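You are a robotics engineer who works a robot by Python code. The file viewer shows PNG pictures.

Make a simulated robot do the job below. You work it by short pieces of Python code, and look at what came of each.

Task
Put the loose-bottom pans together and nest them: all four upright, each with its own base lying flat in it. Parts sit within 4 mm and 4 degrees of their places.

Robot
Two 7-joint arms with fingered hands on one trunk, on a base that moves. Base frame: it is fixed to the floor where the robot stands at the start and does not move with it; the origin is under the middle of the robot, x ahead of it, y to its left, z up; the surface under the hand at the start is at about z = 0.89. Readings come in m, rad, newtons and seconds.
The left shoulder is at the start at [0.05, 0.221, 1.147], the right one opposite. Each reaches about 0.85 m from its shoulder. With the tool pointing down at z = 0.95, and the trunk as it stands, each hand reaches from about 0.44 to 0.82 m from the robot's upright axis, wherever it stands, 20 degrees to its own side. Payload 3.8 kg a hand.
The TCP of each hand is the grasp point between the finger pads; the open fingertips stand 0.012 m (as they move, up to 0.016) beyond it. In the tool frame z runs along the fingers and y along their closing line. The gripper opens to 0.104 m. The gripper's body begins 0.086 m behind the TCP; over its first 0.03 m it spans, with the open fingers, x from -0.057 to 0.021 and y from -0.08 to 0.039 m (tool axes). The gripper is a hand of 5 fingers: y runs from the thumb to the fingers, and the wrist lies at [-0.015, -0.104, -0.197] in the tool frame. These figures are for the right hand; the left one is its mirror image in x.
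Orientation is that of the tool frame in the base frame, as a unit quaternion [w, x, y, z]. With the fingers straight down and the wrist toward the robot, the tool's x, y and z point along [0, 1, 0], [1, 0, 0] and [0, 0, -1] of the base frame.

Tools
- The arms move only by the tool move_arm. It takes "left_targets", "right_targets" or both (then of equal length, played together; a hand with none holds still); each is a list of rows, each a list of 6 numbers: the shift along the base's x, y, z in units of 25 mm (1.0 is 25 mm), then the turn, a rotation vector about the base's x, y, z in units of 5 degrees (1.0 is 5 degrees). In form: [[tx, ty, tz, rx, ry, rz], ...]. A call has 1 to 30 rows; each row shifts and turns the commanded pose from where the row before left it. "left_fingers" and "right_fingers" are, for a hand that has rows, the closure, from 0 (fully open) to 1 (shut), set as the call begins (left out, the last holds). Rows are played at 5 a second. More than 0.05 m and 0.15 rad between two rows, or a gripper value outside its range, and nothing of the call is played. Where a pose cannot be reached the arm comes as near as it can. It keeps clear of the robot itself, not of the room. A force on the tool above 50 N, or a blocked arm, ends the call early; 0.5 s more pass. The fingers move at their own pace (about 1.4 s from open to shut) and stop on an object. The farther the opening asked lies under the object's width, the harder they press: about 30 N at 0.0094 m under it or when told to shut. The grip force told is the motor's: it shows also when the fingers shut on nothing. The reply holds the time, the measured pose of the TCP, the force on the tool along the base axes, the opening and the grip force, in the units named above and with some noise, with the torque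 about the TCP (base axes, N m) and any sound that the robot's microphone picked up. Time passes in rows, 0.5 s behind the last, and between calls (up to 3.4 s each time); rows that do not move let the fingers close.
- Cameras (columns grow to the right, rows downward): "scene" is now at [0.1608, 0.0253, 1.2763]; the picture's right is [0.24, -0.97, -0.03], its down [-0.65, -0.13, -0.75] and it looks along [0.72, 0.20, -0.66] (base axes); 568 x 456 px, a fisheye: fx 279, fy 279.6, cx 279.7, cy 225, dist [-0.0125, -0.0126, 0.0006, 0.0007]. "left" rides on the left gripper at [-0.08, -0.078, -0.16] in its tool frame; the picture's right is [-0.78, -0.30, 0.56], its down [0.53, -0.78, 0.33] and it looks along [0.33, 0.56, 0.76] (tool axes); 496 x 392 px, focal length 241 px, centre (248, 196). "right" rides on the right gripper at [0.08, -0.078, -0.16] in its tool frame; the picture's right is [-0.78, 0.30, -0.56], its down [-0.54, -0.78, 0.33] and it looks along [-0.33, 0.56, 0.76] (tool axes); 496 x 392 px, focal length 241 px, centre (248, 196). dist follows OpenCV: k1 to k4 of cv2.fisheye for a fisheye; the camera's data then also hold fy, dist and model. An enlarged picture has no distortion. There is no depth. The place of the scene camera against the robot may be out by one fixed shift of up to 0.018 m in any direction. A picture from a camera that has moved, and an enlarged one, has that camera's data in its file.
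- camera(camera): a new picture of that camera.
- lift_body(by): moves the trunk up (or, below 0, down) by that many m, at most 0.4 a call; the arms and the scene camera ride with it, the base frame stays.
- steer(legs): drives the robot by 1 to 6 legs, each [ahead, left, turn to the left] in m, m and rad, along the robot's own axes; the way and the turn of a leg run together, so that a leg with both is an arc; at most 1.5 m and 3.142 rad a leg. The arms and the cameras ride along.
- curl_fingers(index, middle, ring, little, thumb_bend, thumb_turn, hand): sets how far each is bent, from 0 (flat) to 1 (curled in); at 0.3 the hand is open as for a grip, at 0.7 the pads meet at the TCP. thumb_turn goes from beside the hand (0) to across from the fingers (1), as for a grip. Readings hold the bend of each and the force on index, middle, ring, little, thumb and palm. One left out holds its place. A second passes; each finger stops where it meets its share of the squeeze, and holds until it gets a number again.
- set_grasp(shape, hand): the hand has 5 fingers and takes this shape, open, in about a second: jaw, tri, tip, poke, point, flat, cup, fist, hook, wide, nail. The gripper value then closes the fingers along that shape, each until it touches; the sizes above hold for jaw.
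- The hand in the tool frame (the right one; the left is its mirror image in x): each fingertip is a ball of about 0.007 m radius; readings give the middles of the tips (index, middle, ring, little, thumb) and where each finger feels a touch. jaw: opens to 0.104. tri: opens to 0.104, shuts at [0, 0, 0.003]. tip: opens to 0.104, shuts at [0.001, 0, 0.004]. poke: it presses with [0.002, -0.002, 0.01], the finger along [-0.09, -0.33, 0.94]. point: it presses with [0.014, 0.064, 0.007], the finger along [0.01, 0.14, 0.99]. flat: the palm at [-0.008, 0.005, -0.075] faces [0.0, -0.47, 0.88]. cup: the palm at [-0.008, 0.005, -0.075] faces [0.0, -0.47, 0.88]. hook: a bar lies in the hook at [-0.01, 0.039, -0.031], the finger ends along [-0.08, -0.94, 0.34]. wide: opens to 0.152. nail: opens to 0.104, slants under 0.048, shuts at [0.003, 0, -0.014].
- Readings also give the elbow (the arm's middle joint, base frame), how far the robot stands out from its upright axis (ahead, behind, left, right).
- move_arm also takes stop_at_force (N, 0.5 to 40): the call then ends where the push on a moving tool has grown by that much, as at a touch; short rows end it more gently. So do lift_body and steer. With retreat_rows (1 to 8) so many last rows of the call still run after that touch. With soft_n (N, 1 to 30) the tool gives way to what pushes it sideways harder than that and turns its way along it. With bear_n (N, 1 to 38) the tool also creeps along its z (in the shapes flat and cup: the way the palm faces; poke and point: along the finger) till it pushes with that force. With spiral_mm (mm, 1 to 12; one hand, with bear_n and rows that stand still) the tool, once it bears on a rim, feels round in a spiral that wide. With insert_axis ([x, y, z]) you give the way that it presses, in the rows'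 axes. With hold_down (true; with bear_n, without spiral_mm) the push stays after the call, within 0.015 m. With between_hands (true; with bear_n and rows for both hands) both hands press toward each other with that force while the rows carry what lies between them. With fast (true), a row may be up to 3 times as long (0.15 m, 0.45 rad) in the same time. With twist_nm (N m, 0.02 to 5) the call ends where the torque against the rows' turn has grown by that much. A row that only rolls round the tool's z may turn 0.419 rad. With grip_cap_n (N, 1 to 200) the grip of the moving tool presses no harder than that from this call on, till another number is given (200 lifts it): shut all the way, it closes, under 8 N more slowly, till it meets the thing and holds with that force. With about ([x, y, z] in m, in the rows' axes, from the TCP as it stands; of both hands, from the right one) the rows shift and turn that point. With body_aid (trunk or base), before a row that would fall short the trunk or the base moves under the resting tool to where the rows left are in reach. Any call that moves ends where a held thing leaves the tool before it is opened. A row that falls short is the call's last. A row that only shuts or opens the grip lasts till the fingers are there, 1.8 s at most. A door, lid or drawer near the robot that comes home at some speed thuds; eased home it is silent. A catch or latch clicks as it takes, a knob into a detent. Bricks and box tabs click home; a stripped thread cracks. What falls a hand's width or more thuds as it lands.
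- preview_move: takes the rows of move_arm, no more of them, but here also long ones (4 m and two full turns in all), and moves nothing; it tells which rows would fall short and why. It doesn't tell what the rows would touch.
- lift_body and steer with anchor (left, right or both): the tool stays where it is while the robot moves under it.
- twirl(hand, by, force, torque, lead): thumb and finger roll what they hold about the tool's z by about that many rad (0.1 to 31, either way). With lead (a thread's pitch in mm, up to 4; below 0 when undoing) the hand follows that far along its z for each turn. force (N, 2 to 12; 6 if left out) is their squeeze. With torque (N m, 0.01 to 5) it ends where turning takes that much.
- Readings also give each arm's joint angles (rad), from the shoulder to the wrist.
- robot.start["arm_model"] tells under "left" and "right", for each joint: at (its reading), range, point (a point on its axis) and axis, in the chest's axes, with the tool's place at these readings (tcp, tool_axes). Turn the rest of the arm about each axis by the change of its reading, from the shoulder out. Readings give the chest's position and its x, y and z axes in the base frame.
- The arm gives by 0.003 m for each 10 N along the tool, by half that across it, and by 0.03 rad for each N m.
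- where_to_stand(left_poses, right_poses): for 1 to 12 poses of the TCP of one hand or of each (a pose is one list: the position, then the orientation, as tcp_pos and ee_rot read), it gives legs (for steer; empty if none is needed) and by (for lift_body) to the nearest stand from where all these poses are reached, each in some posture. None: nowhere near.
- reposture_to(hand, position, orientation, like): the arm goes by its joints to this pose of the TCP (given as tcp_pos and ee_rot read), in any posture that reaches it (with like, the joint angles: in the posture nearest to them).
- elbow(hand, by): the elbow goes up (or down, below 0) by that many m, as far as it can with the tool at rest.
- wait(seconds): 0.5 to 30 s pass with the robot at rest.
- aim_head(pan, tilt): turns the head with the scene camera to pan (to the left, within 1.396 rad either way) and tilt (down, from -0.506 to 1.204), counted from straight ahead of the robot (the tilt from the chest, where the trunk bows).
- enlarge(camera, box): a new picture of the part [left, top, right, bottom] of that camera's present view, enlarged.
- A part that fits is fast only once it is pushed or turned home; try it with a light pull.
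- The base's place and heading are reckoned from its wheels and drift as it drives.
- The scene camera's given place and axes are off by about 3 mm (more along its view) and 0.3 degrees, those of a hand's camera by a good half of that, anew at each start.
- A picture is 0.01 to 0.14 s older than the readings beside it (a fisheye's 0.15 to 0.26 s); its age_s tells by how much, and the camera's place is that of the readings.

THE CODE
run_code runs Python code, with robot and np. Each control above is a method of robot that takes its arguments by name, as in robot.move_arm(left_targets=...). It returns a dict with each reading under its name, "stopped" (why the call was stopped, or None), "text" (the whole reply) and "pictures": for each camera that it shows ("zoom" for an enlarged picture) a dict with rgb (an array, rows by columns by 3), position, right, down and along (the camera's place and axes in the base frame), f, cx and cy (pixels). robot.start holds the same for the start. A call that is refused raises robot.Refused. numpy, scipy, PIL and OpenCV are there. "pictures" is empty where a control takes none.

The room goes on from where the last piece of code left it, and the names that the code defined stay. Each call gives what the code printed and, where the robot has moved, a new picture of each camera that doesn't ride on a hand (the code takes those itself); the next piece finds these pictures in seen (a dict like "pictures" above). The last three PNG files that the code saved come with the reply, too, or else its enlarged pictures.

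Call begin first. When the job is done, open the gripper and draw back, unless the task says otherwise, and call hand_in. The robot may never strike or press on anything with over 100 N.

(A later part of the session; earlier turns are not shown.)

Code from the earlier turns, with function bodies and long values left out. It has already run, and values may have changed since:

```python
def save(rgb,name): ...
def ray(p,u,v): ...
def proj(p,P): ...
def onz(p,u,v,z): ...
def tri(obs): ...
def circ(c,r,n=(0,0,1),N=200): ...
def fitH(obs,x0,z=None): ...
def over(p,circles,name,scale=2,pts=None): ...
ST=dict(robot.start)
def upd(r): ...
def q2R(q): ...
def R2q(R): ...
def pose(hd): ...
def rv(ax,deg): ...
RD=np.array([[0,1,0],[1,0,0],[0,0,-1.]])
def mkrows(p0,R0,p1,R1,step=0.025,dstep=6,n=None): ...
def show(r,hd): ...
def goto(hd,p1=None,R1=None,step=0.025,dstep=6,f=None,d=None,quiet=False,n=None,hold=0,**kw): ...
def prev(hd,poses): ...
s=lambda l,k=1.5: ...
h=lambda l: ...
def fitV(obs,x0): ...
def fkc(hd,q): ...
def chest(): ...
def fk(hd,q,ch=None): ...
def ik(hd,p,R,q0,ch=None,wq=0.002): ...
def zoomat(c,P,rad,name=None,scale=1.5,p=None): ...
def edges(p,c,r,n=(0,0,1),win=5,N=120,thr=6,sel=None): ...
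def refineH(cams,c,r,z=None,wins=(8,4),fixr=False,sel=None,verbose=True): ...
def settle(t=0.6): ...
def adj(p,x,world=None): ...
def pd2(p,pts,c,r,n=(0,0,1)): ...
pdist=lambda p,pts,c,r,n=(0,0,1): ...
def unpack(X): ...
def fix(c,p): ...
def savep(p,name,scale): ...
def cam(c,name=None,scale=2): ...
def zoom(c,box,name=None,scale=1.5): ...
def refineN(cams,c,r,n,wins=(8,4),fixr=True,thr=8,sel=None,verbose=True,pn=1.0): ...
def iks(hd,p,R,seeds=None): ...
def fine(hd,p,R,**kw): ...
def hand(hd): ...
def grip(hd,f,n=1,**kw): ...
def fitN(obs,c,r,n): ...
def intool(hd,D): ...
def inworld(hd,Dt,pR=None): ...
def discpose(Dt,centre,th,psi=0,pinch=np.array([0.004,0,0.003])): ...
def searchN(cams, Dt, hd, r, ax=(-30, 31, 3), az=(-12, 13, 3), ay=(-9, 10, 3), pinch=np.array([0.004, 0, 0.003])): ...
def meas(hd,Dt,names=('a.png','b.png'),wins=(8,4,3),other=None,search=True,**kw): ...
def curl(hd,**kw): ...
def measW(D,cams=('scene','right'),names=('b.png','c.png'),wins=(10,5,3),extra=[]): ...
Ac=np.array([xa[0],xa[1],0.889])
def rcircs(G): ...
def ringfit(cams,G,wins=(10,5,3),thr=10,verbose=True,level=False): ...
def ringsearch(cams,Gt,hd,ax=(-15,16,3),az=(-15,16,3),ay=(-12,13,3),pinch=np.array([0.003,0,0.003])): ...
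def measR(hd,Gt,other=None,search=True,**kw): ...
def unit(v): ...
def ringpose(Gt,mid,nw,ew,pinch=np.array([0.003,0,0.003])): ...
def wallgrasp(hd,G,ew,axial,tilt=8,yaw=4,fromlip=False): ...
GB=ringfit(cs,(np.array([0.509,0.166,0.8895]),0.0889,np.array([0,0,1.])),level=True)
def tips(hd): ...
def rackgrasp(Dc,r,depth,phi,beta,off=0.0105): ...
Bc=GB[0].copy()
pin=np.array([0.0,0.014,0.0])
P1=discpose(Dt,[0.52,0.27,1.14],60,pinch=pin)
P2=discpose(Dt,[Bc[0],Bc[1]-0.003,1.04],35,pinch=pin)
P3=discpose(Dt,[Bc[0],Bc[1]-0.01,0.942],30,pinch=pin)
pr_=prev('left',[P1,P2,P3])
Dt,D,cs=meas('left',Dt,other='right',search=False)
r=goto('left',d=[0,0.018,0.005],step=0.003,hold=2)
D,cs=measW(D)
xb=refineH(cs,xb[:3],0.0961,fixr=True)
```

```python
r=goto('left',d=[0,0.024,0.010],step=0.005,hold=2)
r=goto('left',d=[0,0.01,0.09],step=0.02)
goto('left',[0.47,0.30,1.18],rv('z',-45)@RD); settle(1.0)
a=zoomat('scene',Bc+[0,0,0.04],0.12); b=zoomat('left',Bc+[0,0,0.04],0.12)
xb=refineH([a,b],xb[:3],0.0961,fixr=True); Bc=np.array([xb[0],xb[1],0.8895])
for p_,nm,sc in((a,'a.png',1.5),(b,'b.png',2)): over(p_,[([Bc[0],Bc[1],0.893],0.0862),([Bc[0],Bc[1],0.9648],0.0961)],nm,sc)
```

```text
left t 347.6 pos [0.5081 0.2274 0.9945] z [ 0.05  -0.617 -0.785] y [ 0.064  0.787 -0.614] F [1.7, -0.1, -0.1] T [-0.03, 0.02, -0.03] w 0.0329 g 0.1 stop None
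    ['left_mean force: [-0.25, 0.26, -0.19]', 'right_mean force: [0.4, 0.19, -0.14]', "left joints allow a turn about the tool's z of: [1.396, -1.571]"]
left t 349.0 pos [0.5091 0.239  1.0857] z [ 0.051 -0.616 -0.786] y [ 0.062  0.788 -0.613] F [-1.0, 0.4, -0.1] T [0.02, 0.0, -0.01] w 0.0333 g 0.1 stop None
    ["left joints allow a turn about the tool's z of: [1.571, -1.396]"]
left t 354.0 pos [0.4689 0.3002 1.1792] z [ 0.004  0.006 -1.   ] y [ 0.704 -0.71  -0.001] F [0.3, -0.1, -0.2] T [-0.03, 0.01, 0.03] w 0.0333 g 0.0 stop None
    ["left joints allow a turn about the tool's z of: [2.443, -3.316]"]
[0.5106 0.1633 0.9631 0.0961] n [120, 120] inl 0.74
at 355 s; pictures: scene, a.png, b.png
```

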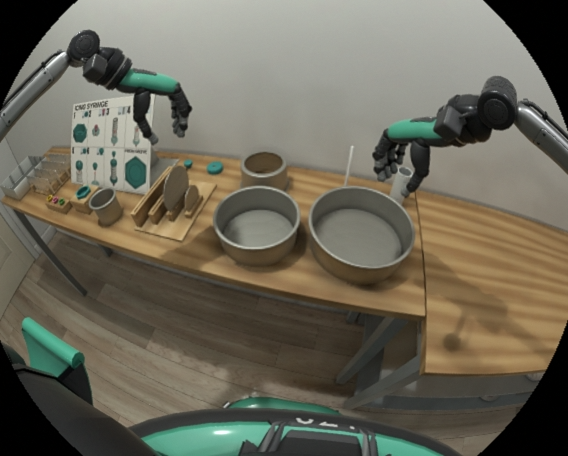

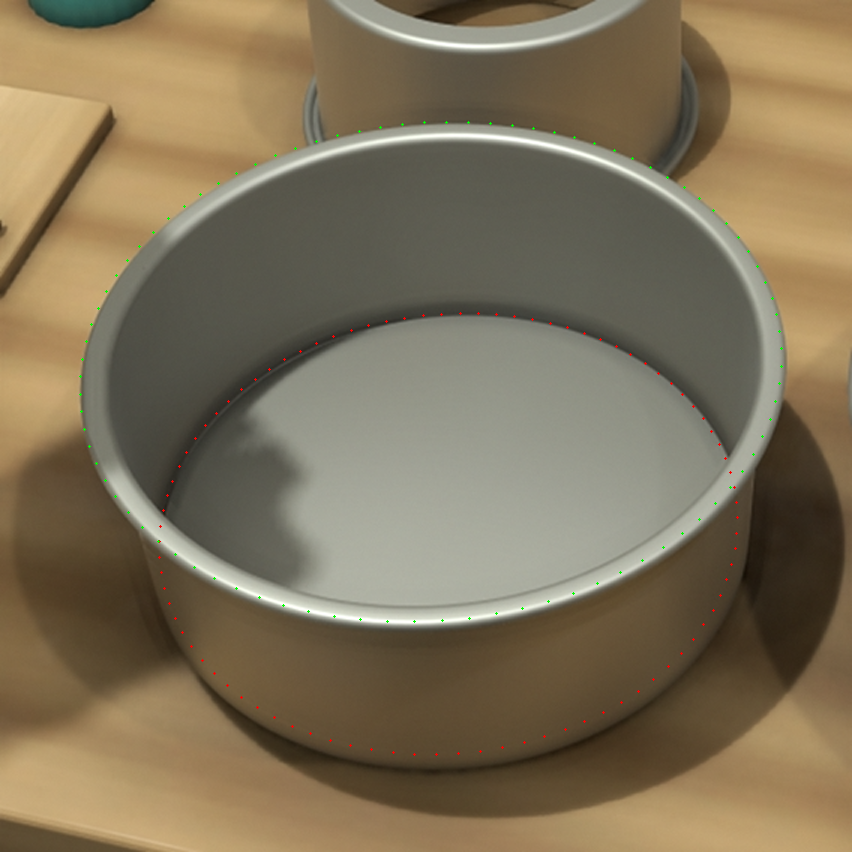

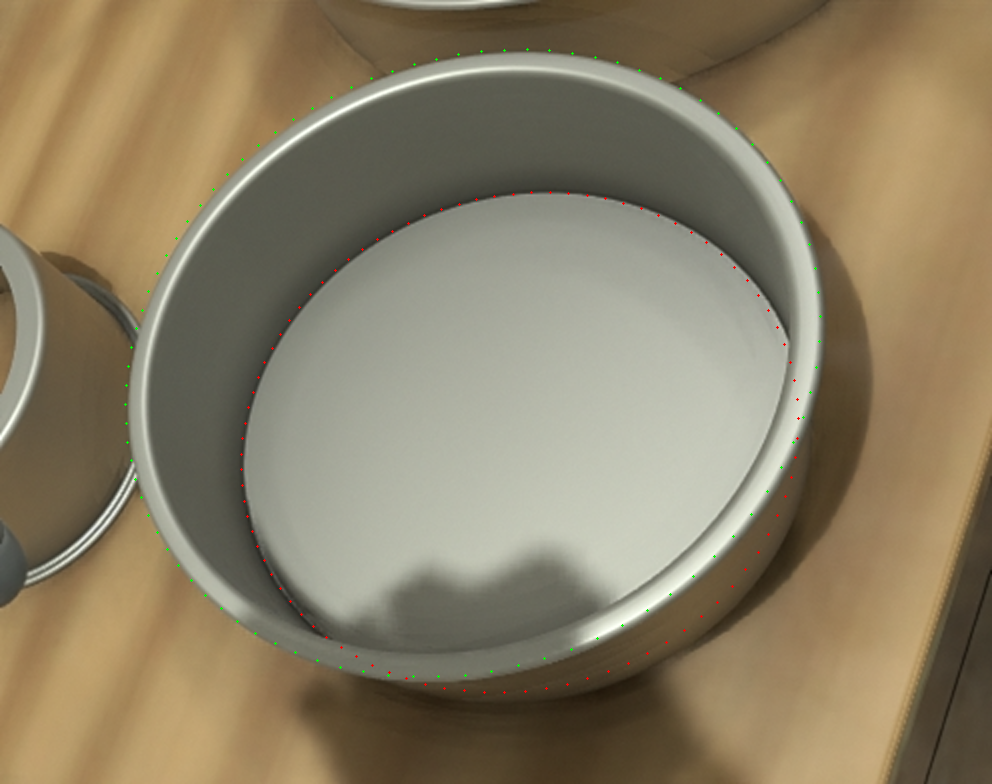

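```python
def rimgrasp(c,R,az,top,depth=0.008,tilt=15,out=0.002):
    e=np.array([np.cos(np.radians(az)),np.sin(np.radians(az)),0]); t=np.radians(tilt); up=np.array([0,0,1.])
    y=-e*np.cos(t)+up*np.sin(t); z=-up*np.cos(t)-e*np.sin(t)
    return np.array([c[0],c[1],top-depth])+e*(R+out),np.c_[np.cross(y,z),y,z]
def both(PL,PR,step=0.02,dstep=4,fl=None,fr=None,hold=0,**kw):
    l=mkrows(*pose('left'),*PL,step,dstep); r_=mkrows(*pose('right'),*PR,step,dstep); n=max(len(l),len(r_))
    l=mkrows(*pose('left'),*PL,n=n)+[[0.]*6]*hold; r_=mkrows(*pose('right'),*PR,n=n)+[[0.]*6]*hold
    a={}
    if fl is not None: a['left_fingers']=fl
    if fr is not None: a['right_fingers']=fr
    while l:
        r=upd(robot.move_arm(left_targets=l[:30],right_targets=r_[:30],**a,**kw)); l=l[30:]; r_=r_[30:]
        if r['stopped']: break
    show(r,'left'); p,R=pose('right'); print('right',p,r['right_ft_force'],r['right_wrist_torque'],r['right_width'],r['right_grip_force']); return r
def bothd(d,n,hold=0,**kw):
    rows=[list(map(float,np.r_[np.array(d)/n/0.025,0,0,0]))]*n+[[0.]*6]*hold
    r=upd(robot.move_arm(left_targets=rows,right_targets=rows,**kw))
    show(r,'left'); p,R=pose('right'); print('right',p,r['right_ft_force'],r['right_wrist_torque'],r['right_width'],r['right_grip_force']); return r
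GL=rimgrasp(Bc,0.0889,70,0.966); GR=rimgrasp(Bc,0.0889,-110,0.966)
up=np.array([0,0,1.]); dAB=Ac-Bc; dAB[2]=0
for hd,G_ in (('left',GL),('right',GR)):
    prev(hd,[(G_[0]+up*0.08,G_[1]),G_,(G_[0]+up*0.1,G_[1]),(G_[0]+up*0.1+dAB,G_[1]),(G_[0]+dAB,G_[1])])
    print(iks(hd,G_[0],G_[1])[:1],iks(hd,G_[0]+dAB,G_[1])[:1])
```

```text
11 left hand would fall short: row 4, 10, 11 (row 4: the arm is stretched; short by 0.041 m and 0.0 rad; the last pose is in reach with the trunk moved by -0.15 m; with body_aid the robot looks for a place from which the rows are in reach)
left fingertips at the last pose, as now bent (base frame): [[0.551, -0.004, 0.959], [0.569, -0.009, 0.96], [0.584, -0.016, 0.963], [0.597, -0.022, 0.977], [0.577, 0.036, 0.95]]
[] []
10 every row is in reach
right fingertips at the last pose, as now bent (base frame): [[0.505, -0.133, 0.96], [0.521, -0.139, 0.961], [0.537, -0.145, 0.964], [0.55, -0.151, 0.976], [0.496, -0.178, 0.949]]
[(array([ 0.79,  0.4 , -0.98,  1.6 ,  1.16, -0.88, -0.42]), np.float64(0.8))] [(array([ 0.53,  0.73, -0.5 ,  1.57,  1.56, -1.13, -0.96]), np.float64(0.88))]
at 355 s; pictures: scene
```

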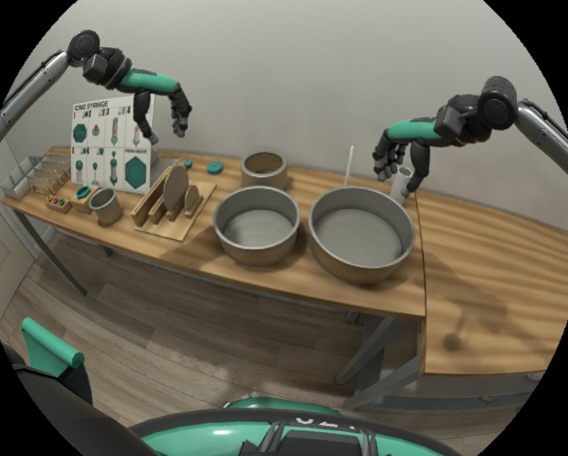

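```python
goto('left',[0.47,0.30,1.22],rv('z',-60)@RD,quiet=True); goto('right',[0.47,-0.09,1.22],rv('z',60)@RD,quiet=True)
upd(robot.set_grasp(shape='tri',hand='left')); upd(robot.set_grasp(shape='tri',hand='right'))
r=upd(robot.lift_body(by=-0.08)); show(r,'left'); print(ST['chest position'])
GL=rimgrasp(Bc,0.0889,77,0.966); GR=rimgrasp(Bc,0.0889,-103,0.966)
ok=True
for hd,G_ in (('left',GL),('right',GR)):
    ok&='every row' in prev(hd,[(G_[0]+up*0.08,G_[1]),G_,(G_[0]+up*0.1,G_[1]),(G_[0]+up*0.1+dAB,G_[1]),(G_[0]+dAB,G_[1])])['text']
if ok:
    both((GL[0]+up*0.06,GL[1]),(GR[0]+up*0.06,GR[1]),fl=0.83,fr=0.83); settle()
    both((GL[0]+up*0.03,GL[1]),(GR[0]+up*0.03,GR[1]),step=0.008,hold=3); hand('left'); hand('right')
    a=zoomat('scene',Bc+[0,-0.01,0.08],0.16,'a.png'); b=cam('left'); c=cam('right')
    xb=refineH([b,c],[Bc[0],Bc[1],0.9648],0.0961,fixr=True)
    over(b,[(xb[:3],xb[3])],'b.png'); over(c,[(xb[:3],xb[3])],'c.png')
```

```text
left t 361.2 pos [0.471  0.3015 1.1425] z [ 0.002  0.001 -1.   ] y [ 0.499 -0.867  0.001] F [0.1, -0.5, 0.2] T [-0.01, 0.0, 0.01] w 0.1023 g 0.0 stop None
[-0.0021, 0.0002, 1.1925]
10 every row is in reach
left fingertips at the last pose, as now bent (base frame): [[0.532, -0.038, 0.968], [0.549, -0.043, 0.967], [0.583, 0.03, 1.007], [0.595, 0.03, 1.014], [0.566, 0.07, 0.939]]
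10 every row is in reach
right fingertips at the last pose, as now bent (base frame): [[0.518, -0.104, 0.97], [0.535, -0.106, 0.969], [0.533, -0.187, 1.009], [0.544, -0.192, 1.015], [0.5, -0.217, 0.94]]
left t 364.4 pos [0.5304 0.2497 1.016 ] z [-0.062 -0.249 -0.967] y [-0.214 -0.943  0.256] F [-0.8, -0.8, -0.6] T [0.02, -0.05, 0.0] w 0.016 g 0.1 stop None
    ["left joints allow a turn about the tool's z of: [0.349, -4.538]", "right joints allow a turn about the tool's z of: [3.316, -2.443]"]
right [0.4895 0.0753 1.0165] [-0.1, -0.2, 0.3] [0.0, 0.04, 0.04] 0.0169 0.1
left t 366.5 pos [0.5328 0.2543 0.9861] z [-0.055 -0.257 -0.965] y [-0.217 -0.94   0.263] F [-0.6, 0.0, -0.2] T [0.04, -0.03, 0.02] w 0.016 g 0.0 stop None
    ['left_mean force: [0.11, -0.15, -0.4]', 'right_mean force: [-0.05, 0.1, -0.33]', "left joints allow a turn about the tool's z of: [0.349, -4.712]", "right joints allow a turn about the tool's z of: [3.142, -2.443]"]
right [0.4906 0.0758 0.9897] [0.3, 0.1, -0.1] [-0.05, -0.01, 0.01] 0.0169 0.0
 bend [0.63, 0.63, 0.95, 0.96, 0.64, 1.0] ff [0.1, 0.0, 0.0, 0.0, 0.0, 0.0] tips [[-0.0079, 0.0164, 0.0044], [0.0084, 0.0154, 0.0041], [0.0248, -0.0072, -0.0545], [0.0363, -0.008, -0.0621], [0.0007, -0.0175, 0.0034]]
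 bend [0.64, 0.63, 0.95, 0.96, 0.64, 1.0] ff [0.0, 0.0, 0.0, 0.0, 0.1, 0.1] tips [[0.0091, 0.0157, 0.0046], [-0.0093, 0.0162, 0.004], [-0.0242, -0.0067, -0.0555], [-0.0374, -0.0073, -0.062], [0.0, -0.0173, 0.0027]]
[0.5088 0.1613 0.9648 0.0961] n [74, 74] inl 0.74
at 367 s; pictures: scene, a.png, b.png, c.png
```

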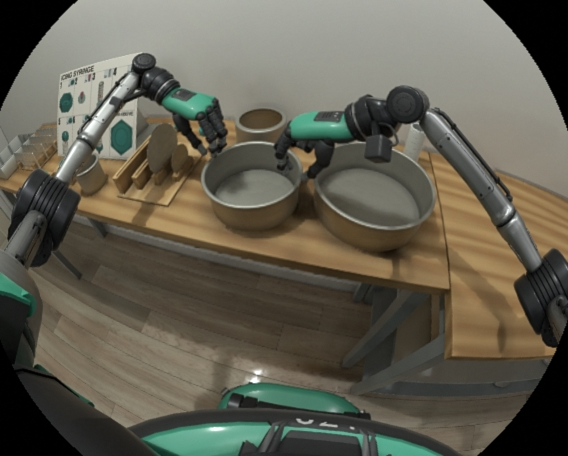

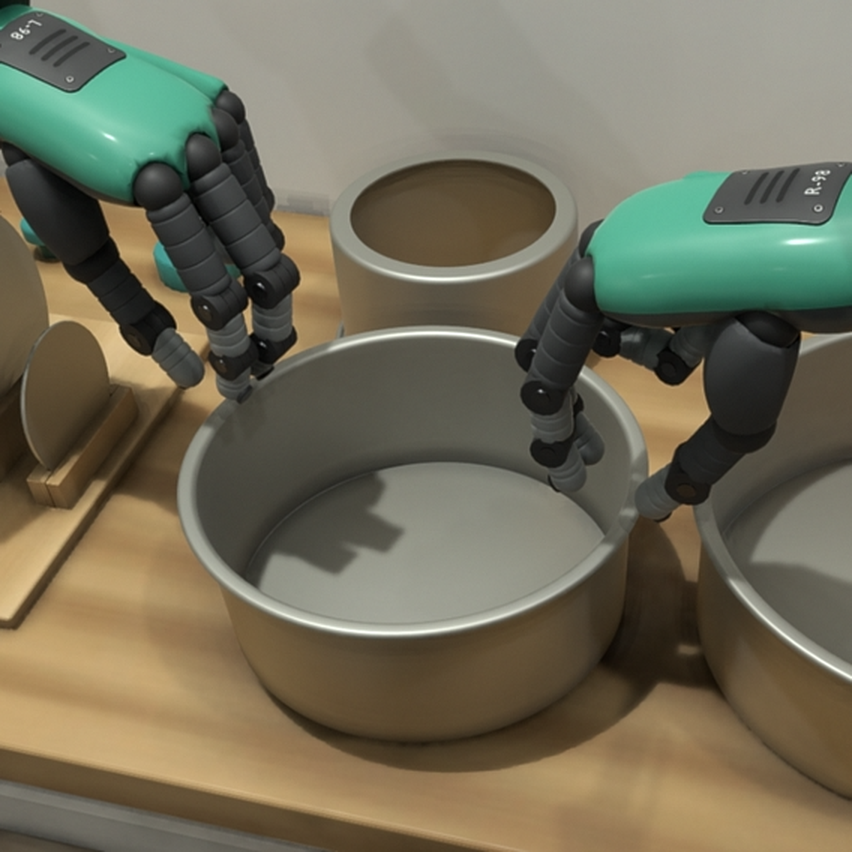

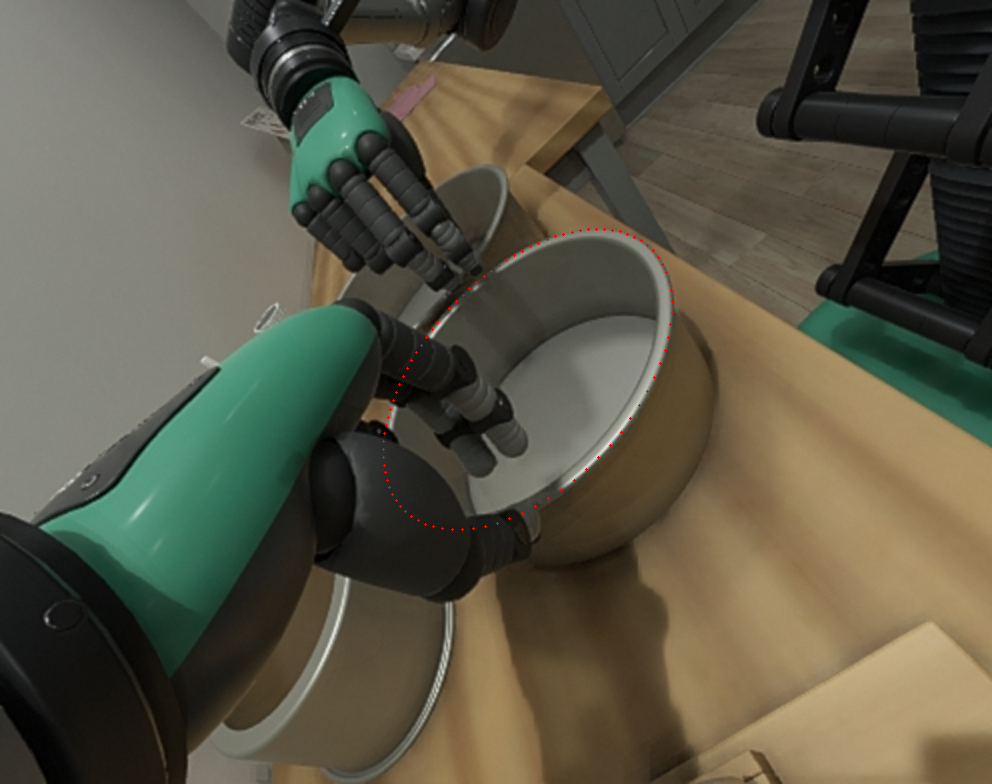

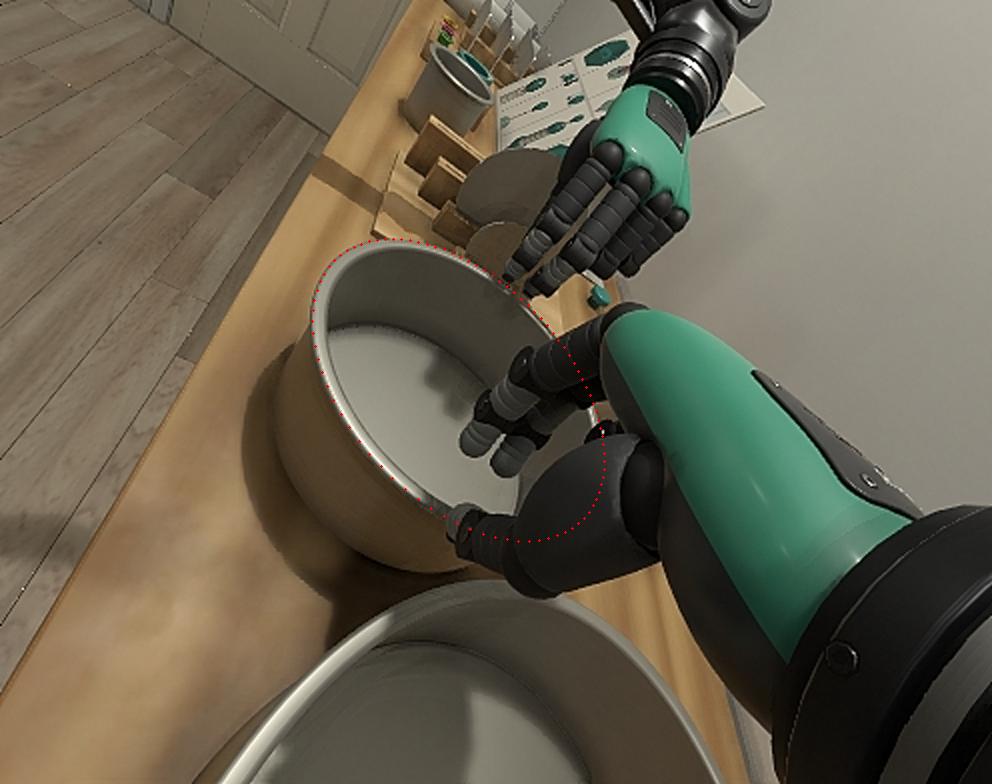

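```python
Bc=np.array([0.5098,0.1625,0.8895])
GL=rimgrasp(Bc,0.0889,77,0.966,depth=0.007); GR=rimgrasp(Bc,0.0889,-103,0.966,depth=0.007)
fine('left',GL[0]+up*0.02,GL[1]); fine('right',GR[0]+up*0.02,GR[1])
r1=fine('left',*GL,step=0.003,stop_at_force=3); r2=fine('right',*GR,step=0.003,stop_at_force=3)
if not(r1['stopped'] or r2['stopped']):
    r=bothd([0,0,0],1,hold=5,left_fingers=1.0,right_fingers=1.0,grip_cap_n=15); hand('left'); hand('right')
a=zoomat('scene',Bc+[0,-0.01,0.08],0.16,'a.png')
```

```text
left t 368.0 pos [0.5293 0.2516 0.9802] z [-0.056 -0.247 -0.967] y [-0.217 -0.943  0.254] F [0.2, -0.4, 0.3] T [0.04, -0.04, 0.02] w 0.016 g 0.1 stop None
    ["left joints allow a turn about the tool's z of: [0.524, -4.712]"]
right t 370.9 pos [0.4889 0.0743 0.9774] z [ 0.062  0.255 -0.965] y [0.207 0.943 0.262] F [0.2, -0.2, -0.4] T [-0.01, -0.02, 0.03] w 0.0169 g 0.0 stop None
    ["right joints allow a turn about the tool's z of: [3.142, -2.618]"]
left t 373.6 pos [0.5302 0.2514 0.9593] z [-0.064 -0.25  -0.966] y [-0.216 -0.942  0.258] F [0.2, -0.6, -0.3] T [0.01, -0.03, 0.0] w 0.016 g 0.1 stop None
    ["left joints allow a turn about the tool's z of: [0.524, -4.712]"]
right t 376.0 pos [0.4894 0.0743 0.9594] z [ 0.054  0.249 -0.967] y [0.217 0.942 0.255] F [-0.2, 1.0, 1.7] T [-0.03, -0.05, -0.01] w 0.0165 g 0.0 stop None
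    ['right_touch: [-, -, -, -, [-0.0047, -0.0322, -0.0137]]', "right joints allow a turn about the tool's z of: [3.142, -2.618]"]
left t 379.0 pos [0.5298 0.2508 0.9587] z [-0.064 -0.248 -0.967] y [-0.214 -0.943  0.256] F [0.3, 0.2, -0.7] T [-0.03, 0.02, 0.08] w 0.0001 g 15.0 stop None
    ['left_mean force: [0.23, -0.19, -0.02]', 'left_touch: [[-0.0099, 0.0018, 0.0029], [0.009, 0.0022, 0.0012], -, -, [0.0005, -0.0022, 0.0014]]', 'right_mean force: [-0.18, 0.49, 0.16]', 'right_touch: [[0.0091, 0.0021, 0.0016], [-0.0076, 0.0006, 0.0031], -, -, [0.0017, -0.0026, -0.0024]]', "left joints allow a turn about the tool's z of: [0.524, -4.712]", "right joints allow a turn about the tool's z of: [3.142, -2.618]"]
right [0.4894 0.0739 0.9589] [-0.1, 0.3, -0.4] [0.09, 0.0, 0.0] 0.0001 15.3
 bend [0.7, 0.7, 1.0, 1.0, 0.7, 1.0] ff [8.8, 6.3, 0.1, 0.1, 15.3, 0.0] tips [[-0.0102, 0.0051, 0.0048], [0.0078, 0.0073, 0.0038], [0.0253, -0.0049, -0.0649], [0.0368, -0.0056, -0.0697], [-0.0005, -0.0062, 0.0028]]
 bend [0.7, 0.7, 1.0, 1.0, 0.7, 1.0] ff [4.8, 8.6, 0.0, 0.0, 14.6, 0.1] tips [[0.0073, 0.0061, 0.0026], [-0.0081, 0.0057, 0.0044], [-0.0252, -0.0064, -0.0654], [-0.0366, -0.0059, -0.0699], [-0.0003, -0.0068, 0.0021]]
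at 379 s; pictures: scene, a.png
```

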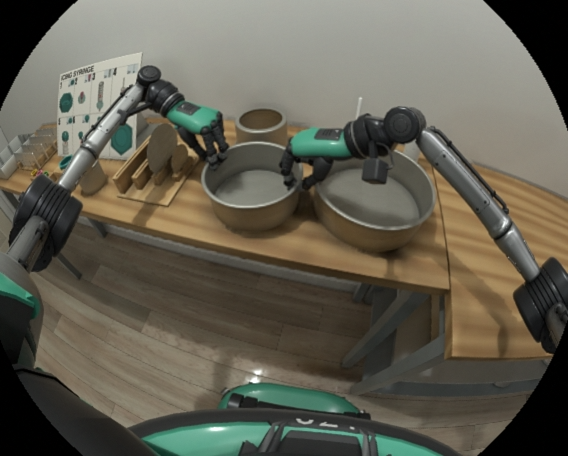

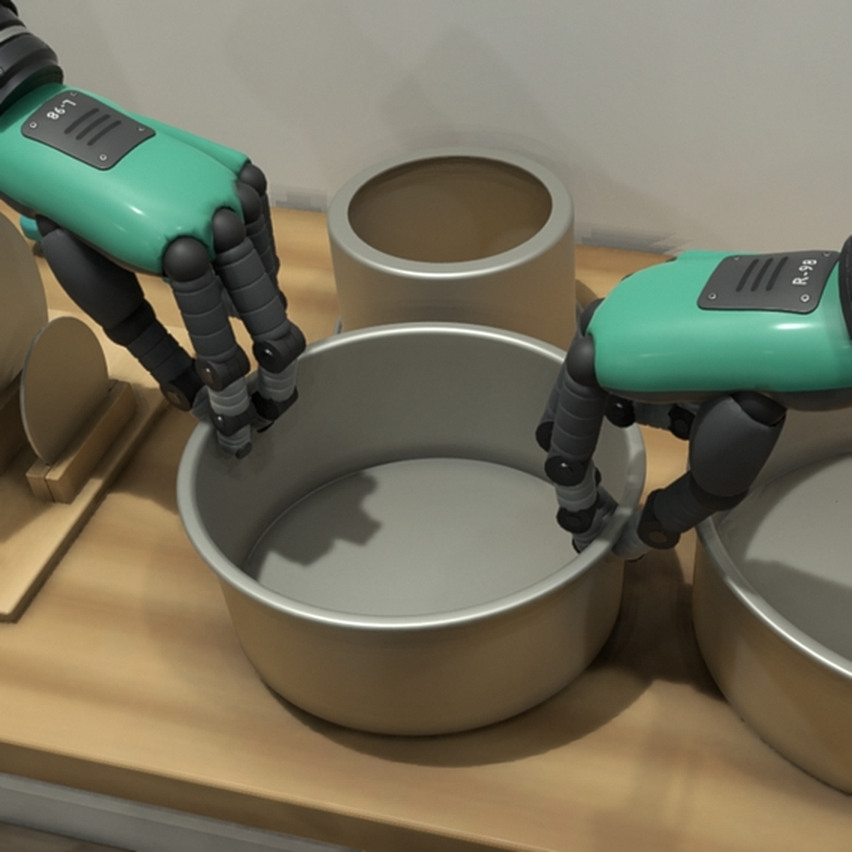

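```python
pl0=pose('left')[0].copy(); pr0=pose('right')[0].copy()
r=bothd([0,0,0.012],4,hold=3); hand('left'); hand('right')
if not r['stopped'] and ST['left_grip_force']>8 and ST['right_grip_force']>8:
    r=bothd([0,0,0.088],10)
    dAB=Ac-Bc; dAB[2]=0
    r=bothd(dAB,20,hold=3); hand('left'); hand('right')
    sh=(pose('left')[0]-pl0+pose('right')[0]-pr0)/2; print(sh)
    settle(); a=zoomat('scene',Ac+[0,0,0.09],0.17); b=cam('left'); c=cam('right')
    GBm=ringfit([a,b,c],(Bc+sh,0.0889,up)); xa=refineH([a,b,c],[Ac[0],Ac[1],0.9648],0.1215,fixr=True)
    for p_,nm,sc in((a,'a.png',1.5),(b,'b.png',2),(c,'c.png',2)): over(p_,rcircs(GBm)[1:]+[(xa[:3],xa[3])],nm,sc)
```

```text
left t 380.5 pos [0.5302 0.2495 0.9698] z [-0.064 -0.248 -0.967] y [-0.212 -0.943  0.256] F [0.8, 1.0, -1.9] T [-0.03, 0.06, 0.03] w 0.0001 g 14.5 stop None
    ['left_mean force: [0.69, 0.02, -1.99]', 'left_touch: [[-0.0104, 0.0025, 0.003], [0.0089, 0.0024, 0.0025], -, -, [-0.0001, -0.0022, 0.0014]]', 'right_mean force: [-0.58, -0.35, -1.19]', 'right_touch: [[0.0094, 0.0021, 0.0017], [-0.0089, 0.0015, 0.0027], -, -, [0.0012, -0.0039, -0.0014]]', "left joints allow a turn about the tool's z of: [0.524, -4.712]", "right joints allow a turn about the tool's z of: [3.142, -2.618]"]
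right [0.4892 0.072  0.9694] [-0.1, -0.5, -1.9] [0.07, -0.02, 0.02] 0.0001 15.2
 bend [0.69, 0.7, 1.0, 1.0, 0.7, 1.0] ff [8.7, 5.8, 0.1, 0.0, 15.5, 0.1] tips [[-0.0102, 0.0051, 0.0048], [0.0078, 0.0073, 0.0038], [0.0253, -0.0049, -0.0649], [0.0368, -0.0056, -0.0697], [-0.0005, -0.0062, 0.0028]]
 bend [0.7, 0.7, 1.0, 1.0, 0.7, 1.0] ff [4.8, 8.2, 0.0, 0.1, 15.0, 0.1] tips [[0.0073, 0.0061, 0.0026], [-0.0081, 0.0057, 0.0044], [-0.0256, -0.0051, -0.0657], [-0.037, -0.0051, -0.0711], [-0.0001, -0.007, 0.0029]]
left t 383.2 pos [0.5291 0.2503 1.0597] z [-0.066 -0.248 -0.966] y [-0.214 -0.943  0.257] F [0.0, 0.7, -1.7] T [-0.02, 0.02, -0.01] w 0.0001 g 15.0 stop None
    ['left_touch: [[-0.0089, 0.002, 0.003], [0.0092, 0.0018, 0.0025], -, -, [-0.0002, -0.0015, 0.001]]', 'right_touch: [[0.0099, 0.0015, 0.0023], [-0.0079, 0.0018, 0.004], -, -, [0.0023, -0.0032, -0.0017]]', "left joints allow a turn about the tool's z of: [0.349, -4.363]", "right joints allow a turn about the tool's z of: [3.316, -2.443]"]
right [0.4899 0.0728 1.0579] [-1.0, 0.3, -1.5] [0.08, -0.04, 0.05] 0.0001 15.2
left t 388.1 pos [0.5539 0.0175 1.0597] z [-0.064 -0.248 -0.967] y [-0.214 -0.943  0.256] F [-0.8, -1.6, -1.2] T [-0.05, -0.02, 0.02] w 0.0001 g 14.9 stop None
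    ['left_mean force: [-0.21, -1.62, -1.63]', 'left_touch: [[-0.0091, 0.0017, 0.0031], [0.0099, 0.0024, 0.0036], -, -, [0.0007, -0.0021, 0.0006]]', 'right_mean force: [0.13, 1.65, -1.27]', 'right_touch: [[0.0096, 0.0023, 0.0017], [-0.008, 0.002, 0.0035], -, -, [0.0024, -0.0018, 0.0003]]', "left joints allow a turn about the tool's z of: [0.524, -3.665]", "right joints allow a turn about the tool's z of: [3.665, -2.269]"]
right [ 0.5151 -0.1602  1.0599] [-0.4, 2.3, -1.0] [0.02, -0.03, 0.05] 0.0001 15.0
 bend [0.7, 0.7, 1.0, 1.0, 0.7, 1.0] ff [9.3, 6.0, 0.0, 0.0, 13.6, 0.0] tips [[-0.0088, 0.0072, 0.0039], [0.009, 0.0063, 0.0039], [0.0249, -0.0037, -0.0658], [0.0368, -0.0056, -0.0697], [-0.0005, -0.0061, 0.0031]]
 bend [0.7, 0.7, 1.0, 1.0, 0.71, 1.0] ff [4.4, 11.1, 0.0, 0.0, 14.4, 0.0] tips [[0.0084, 0.006, 0.0029], [-0.0063, 0.006, 0.0039], [-0.0256, -0.0051, -0.0657], [-0.037, -0.0051, -0.0711], [0.0008, -0.0057, 0.0017]]
[ 0.0249 -0.2337  0.101 ]
ring [ 0.5303 -0.0727  0.9909] [ 0.0304 -0.0077  0.9995] n [70, 5, 44, 5, 57] inl 0.61
[ 0.5329 -0.0726  0.9643  0.1215] n [90, 50, 66] inl 0.59
at 389 s; pictures: scene, a.png, b.png, c.png
```

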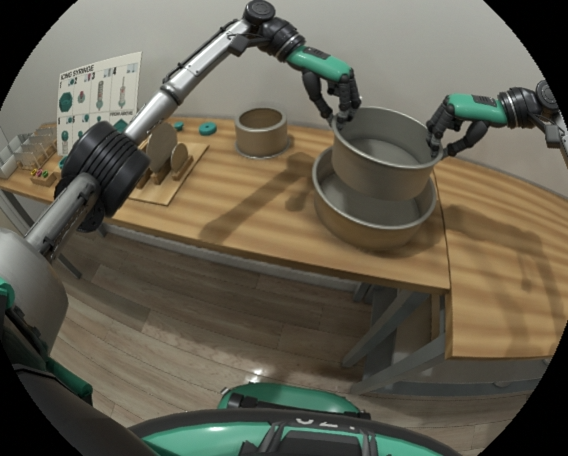

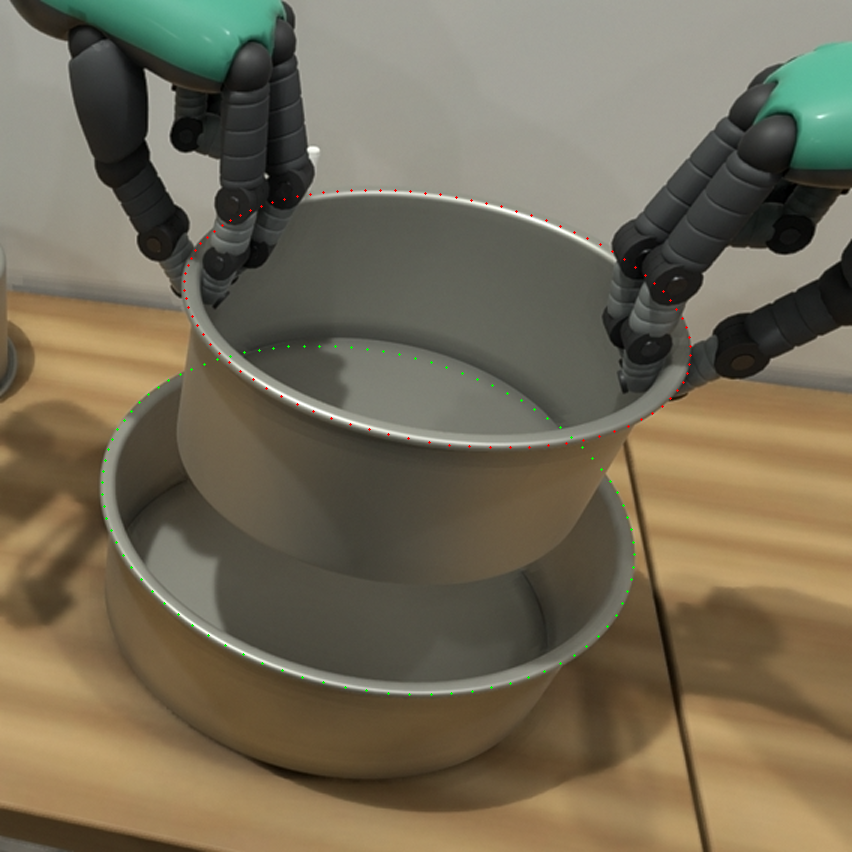

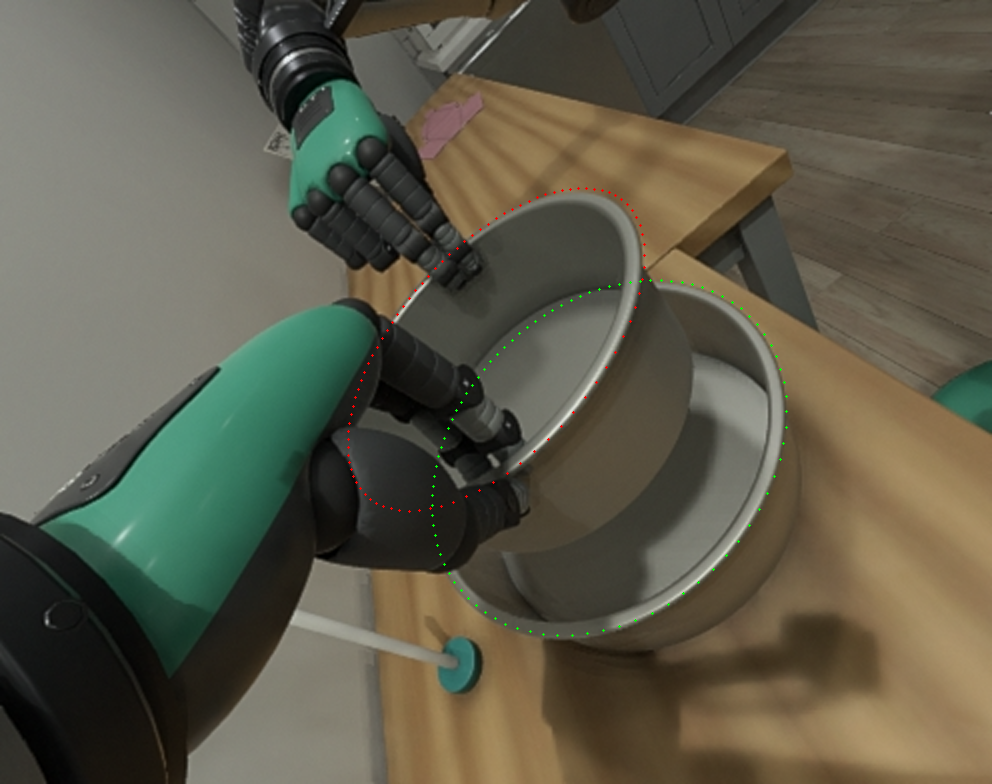

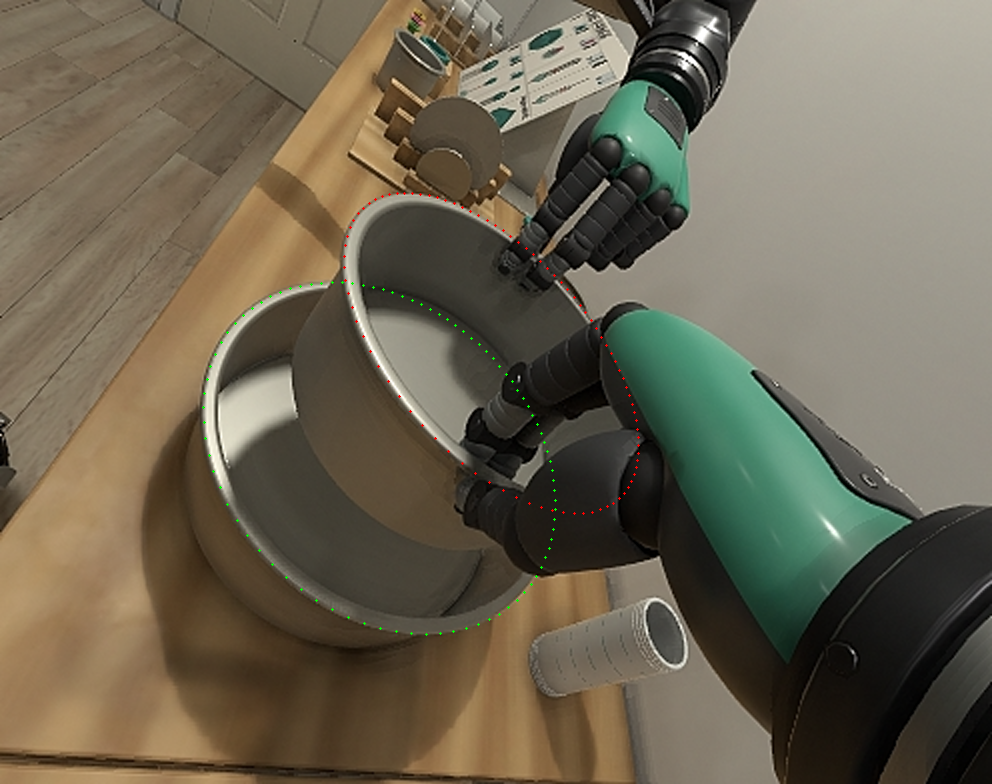

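```python
r=bothd([-0.0008,-0.0004,-0.082],12,hold=2)
r=bothd([0,0,-0.017],12,stop_at_force=3); hand('left'); hand('right')
print(pose('left')[0]-pl0,pose('right')[0]-pr0)
r=settle(1.0); show(r,'left')
a=zoomat('scene',Ac+[0,0,0.06],0.15)
xa=refineH([a],[Ac[0],Ac[1],0.9648],0.1215,fixr=True); xb=refineH([a],[Ac[0],Ac[1],0.969],0.0961,fixr=True)
over(a,[(xa[:3],xa[3]),(xb[:3],xb[3])],'a.png',1.5)
```

```text
left t 391.7 pos [0.5547 0.0168 0.9779] z [-0.064 -0.248 -0.967] y [-0.214 -0.943  0.256] F [0.1, -2.2, -1.3] T [-0.02, 0.03, 0.03] w 0.0001 g 15.3 stop None
    ['left_mean force: [-0.09, -2.13, -1.63]', 'left_touch: [[-0.0094, 0.0019, 0.0026], [0.0101, 0.003, 0.0029], -, -, [0.0003, -0.0025, 0.0001]]', 'right_mean force: [0.27, 2.5, -1.45]', 'right_touch: [[0.0097, 0.002, 0.002], [-0.0055, 0.0005, 0.0033], -, -, [0.0023, -0.0014, -0.0003]]', "left joints allow a turn about the tool's z of: [0.524, -3.84]", "right joints allow a turn about the tool's z of: [3.491, -2.269]"]
right [ 0.5117 -0.1598  0.9773] [0.4, 1.5, -1.7] [0.08, -0.04, 0.01] 0.0001 15.0
left t 393.9 pos [0.5546 0.0155 0.9684] z [-0.064 -0.248 -0.967] y [-0.212 -0.943  0.256] F [0.1, -2.2, -1.9] T [-0.04, 0.04, 0.05] w 0.0001 g 14.9 stop stopped in row 9 (left hand): the force on the tool changed by as much as was asked; the commanded pose now lies on the row's line, as far along as the tool got
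    ['left_touch: [[-0.0104, 0.0017, 0.0031], [0.0087, 0.0016, 0.0023], -, -, [0.0011, -0.0023, 0.0005]]', 'right_touch: [[0.0108, 0.0018, 0.0018], [-0.0062, 0.0017, 0.0029], -, -, [0.0019, -0.0017, -0.0002]]', "left joints allow a turn about the tool's z of: [0.524, -3.84]", "right joints allow a turn about the tool's z of: [3.491, -2.269]", "stopped in row 9 (left hand): the force on the tool changed by as much as was asked; the commanded pose now lies on the row's line, as far along as the tool got"]
right [ 0.5127 -0.1601  0.9684] [0.9, 2.0, -2.1] [0.04, 0.01, 0.06] 0.0001 15.0
 bend [0.7, 0.7, 1.0, 1.0, 0.7, 1.0] ff [10.1, 6.0, 0.0, 0.0, 14.2, 0.1] tips [[-0.0092, 0.0059, 0.0041], [0.009, 0.0063, 0.0039], [0.0249, -0.0037, -0.0658], [0.0368, -0.0056, -0.0697], [-0.0005, -0.0061, 0.0031]]
 bend [0.7, 0.7, 1.0, 1.0, 0.71, 1.0] ff [5.0, 10.8, 0.0, 0.0, 14.1, 0.1] tips [[0.0084, 0.006, 0.0029], [-0.0063, 0.006, 0.0039], [-0.0256, -0.0051, -0.0657], [-0.037, -0.0051, -0.0711], [0.0008, -0.0057, 0.0017]]
[ 0.0248 -0.2353  0.0097] [ 0.0233 -0.234   0.0095]
left t 394.9 pos [0.5548 0.0154 0.9684] z [-0.064 -0.248 -0.967] y [-0.214 -0.943  0.256] F [-0.1, -2.7, -1.4] T [-0.04, -0.03, 0.04] w 0.0001 g 15.1 stop None
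    ['left_mean force: [-0.09, -2.83, -1.49]', 'left_touch: [[-0.0102, 0.0012, 0.0036], [0.0087, 0.0022, 0.0024], -, -, [0.0011, -0.0019, 0.0004]]', 'right_mean force: [0.07, 2.73, -1.63]', 'right_touch: [[0.0099, 0.0013, 0.0024], [-0.0081, 0.0019, 0.0036], -, -, [0.0019, -0.0023, 0.0002]]']
[ 0.5313 -0.072   0.9658  0.1215] n [93] inl 0.81
[ 0.533  -0.0732  0.9764  0.0961] n [105] inl 0.77
at 395 s; pictures: scene, a.png
```

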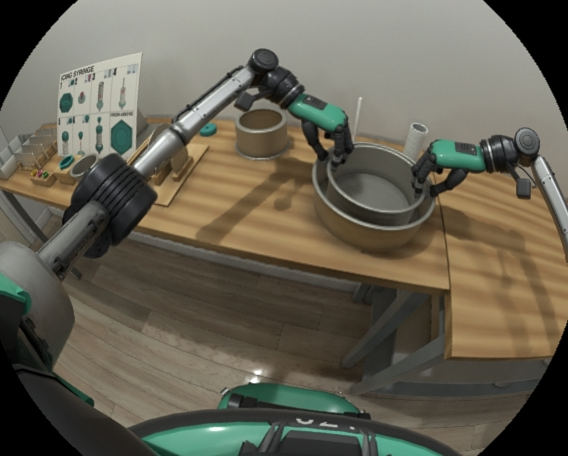

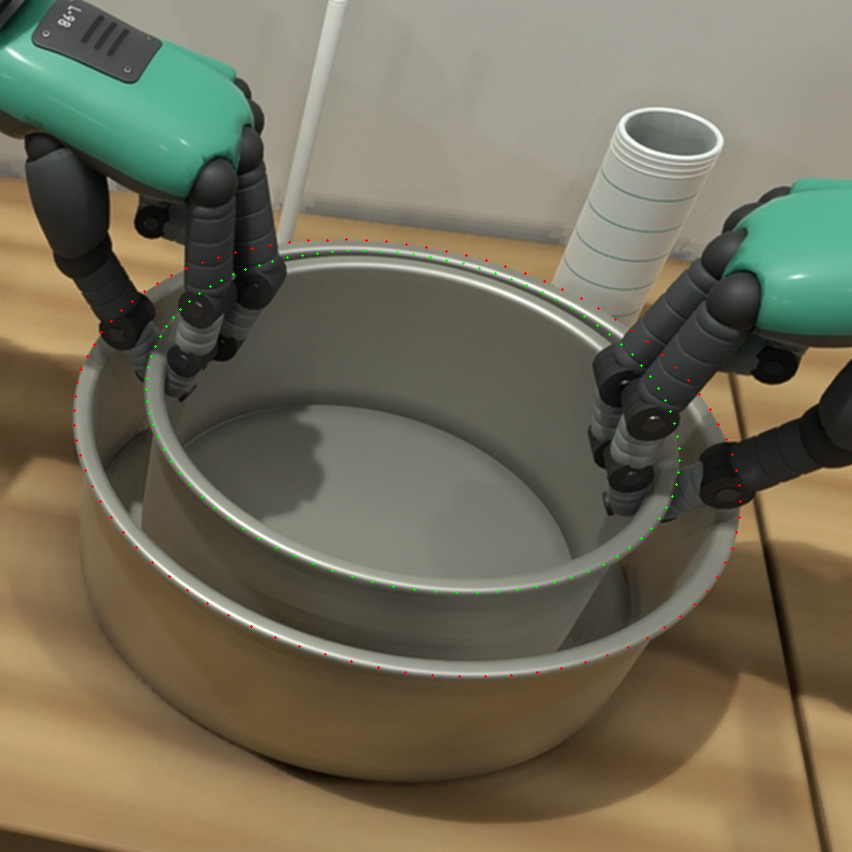

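```python
def mf(r): return np.array(r['left_mean force']),np.array(r['right_mean force'])
for i in range(5):
    dl=[0,-0.0007 if i==0 else 0,-0.002]; dr=[0,0.0007 if i==0 else 0,-0.002]
    r=upd(robot.move_arm(left_targets=[[*(np.array(dl)/0.025).tolist(),0,0,0]]+[[0]*6]*5,right_targets=[[*(np.array(dr)/0.025).tolist(),0,0,0]]+[[0]*6]*5))
    fl,fr=mf(r); print(pose('left')[0]-pl0,pose('right')[0]-pr0,fl,fr,r['left_touch'][4],r['right_touch'][4])
    if fl[2]+fr[2]>-0.7: break
```

```text
[ 0.022  -0.2351  0.0077] [ 0.0228 -0.2344  0.0072] [ 0.49 -0.63 -1.66] [-0.66  0.67 -1.43] [-0.0006, -0.0026, 0.0012] [0.0005, -0.0024, 0.0002]
[ 0.024  -0.235   0.0055] [ 0.0231 -0.2344  0.0041] [ 0.69  0.34 -1.72] [-0.7  -0.24 -1.37] [0.0003, -0.0024, 0.0023] [0.0012, -0.0031, -0.0003]
[ 0.0225 -0.2357  0.0039] [ 0.0233 -0.2346  0.0015] [ 0.15 -0.36 -1.71] [-0.78  0.66 -0.15] [0.0005, -0.0014, 0.0016] [0.0013, -0.003, 0.0002]
[ 0.0235 -0.2356  0.0017] [ 0.023  -0.2343  0.0011] [ 0.01 -1.69 -1.19] [0.25 1.77 2.65] [0.0, -0.0018, 0.0008] [0.0002, -0.0023, 0.0]
at 400 s; pictures: scene
```

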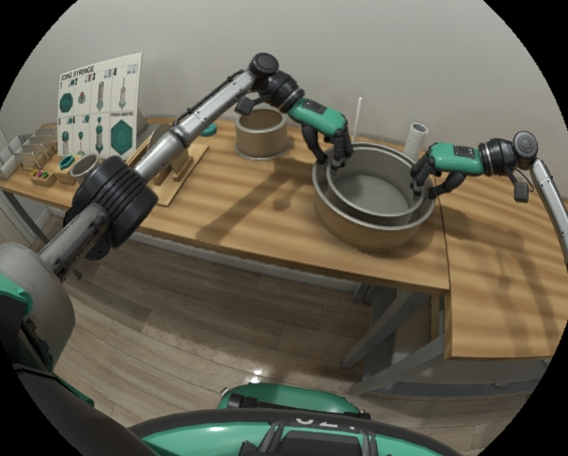

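```python
def both2(dl,dr,n,hold=0,**kw):
    f=lambda d:[list(map(float,np.r_[np.array(d)/n/0.025,0,0,0]))]*n+[[0.]*6]*hold
    r=upd(robot.move_arm(left_targets=f(dl),right_targets=f(dr),**kw))
    print(pose('left')[0],pose('right')[0],r.get('left_mean force',r['left_ft_force']),r.get('right_mean force',r['right_ft_force']),r.get('left_touch'),r.get('right_touch'),r['stopped']); return r
eL=np.array([np.cos(np.radians(77)),np.sin(np.radians(77)),0])
both2([0,-0.0005,-0.0012],[0,0.0005,0.0005],1,hold=5)
curl('left',index=0.58,middle=0.58); curl('right',index=0.58,middle=0.58)
both2(eL*0.003+up*0.002,-eL*0.003+up*0.002,2,hold=3)
both2(eL*0.003+up*0.005,-eL*0.003+up*0.005,3,hold=3)
both2(eL*0.002+up*0.03,-eL*0.002+up*0.03,6,hold=2)
both2(eL*0.03+up*0.10,-eL*0.03+up*0.10,6)
```

```text
[0.5529 0.0152 0.9604] [ 0.5124 -0.1604  0.9601] [1.58, 1.17, 0.78] [-0.85, -0.1, 1.47] [[-0.0086, 0.0007, 0.0031], [0.0091, 0.0011, 0.0023], None, None, [0.0004, -0.0016, 0.002]] [[0.0089, 0.0015, 0.0019], [-0.0111, 0.002, 0.0044], None, None, [0.0, -0.0028, -0.0004]] None
left t 402.9 pos [0.5526 0.0147 0.9605] z [-0.067 -0.25  -0.966] y [-0.22  -0.941  0.258] F [-1.0, 2.6, 0.7] T [0.01, -0.01, -0.01] w 0.0147 g 1.1 stop None
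    ['left_mean force: [0.41, 1.83, 0.79]', 'left_touch: [-, -, -, -, [0.0016, -0.0015, 0.0038]]', 'right_mean force: [-0.81, -0.28, 1.39]', 'right_touch: [[0.009, 0.0017, 0.0016], [-0.0112, 0.0013, 0.0026], -, -, [-0.0007, -0.0033, -0.0005]]']
 bend [0.59, 0.58, 1.0, 1.0, 0.72, 1.0] ff [0.0, 0.1, 0.1, 0.1, 2.4, 0.0] tips [[-0.0107, 0.0196, 0.0042], [0.0054, 0.0223, 0.003], [0.0249, -0.0037, -0.0658], [0.0354, -0.0049, -0.0693], [0.0003, -0.0084, 0.0034]]
right t 404.3 pos [ 0.5127 -0.1603  0.9623] z [ 0.059  0.251 -0.966] y [0.223 0.94  0.257] F [0.2, -0.5, 3.4] T [-0.11, 0.0, 0.02] w 0.0157 g 5.1 stop None
    ['left_mean force: [0.0, 1.2, 1.07]', 'left_touch: [-, -, -, -, [0.0013, -0.0029, 0.0033]]', 'right_mean force: [-0.79, -1.05, 2.5]', 'right_touch: [-, -, -, -, [-0.0006, -0.022, -0.0104]]']
 bend [0.6, 0.58, 1.0, 1.0, 0.71, 1.0] ff [0.0, 0.0, 0.0, 0.0, 9.9, 0.0] tips [[0.0103, 0.0212, 0.0031], [-0.0104, 0.0212, 0.0037], [-0.0256, -0.0051, -0.0657], [-0.037, -0.0051, -0.0711], [-0.0018, -0.0079, 0.003]]
[0.555  0.017  0.9619] [ 0.5125 -0.1622  0.9629] [-1.19, -0.1, 1.34] [0.49, 1.56, -0.26] [None, None, None, None, [-0.0002, -0.0216, -0.0119]] [None, None, None, None, [-0.0001, -0.0129, -0.0066]] None
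[0.5534 0.0213 0.9684] [ 0.5118 -0.1665  0.9668] [-0.03, 0.49, -0.8] [-0.16, 0.27, 0.17] [None, None, None, None, [0.0012, -0.0006, 0.0005]] [None, None, None, None, [-0.0008, -0.0097, -0.0013]] None
[0.5541 0.0239 0.9966] [ 0.5097 -0.1668  0.9966] [-0.02, 0.16, -0.03] [0.18, -0.19, -0.03] None None None
[0.5611 0.0525 1.0972] [ 0.5024 -0.1974  1.0968] [0.7, 0.2, -0.2] [-0.8, 0.5, -0.3] None None None
at 410 s; pictures: scene
```

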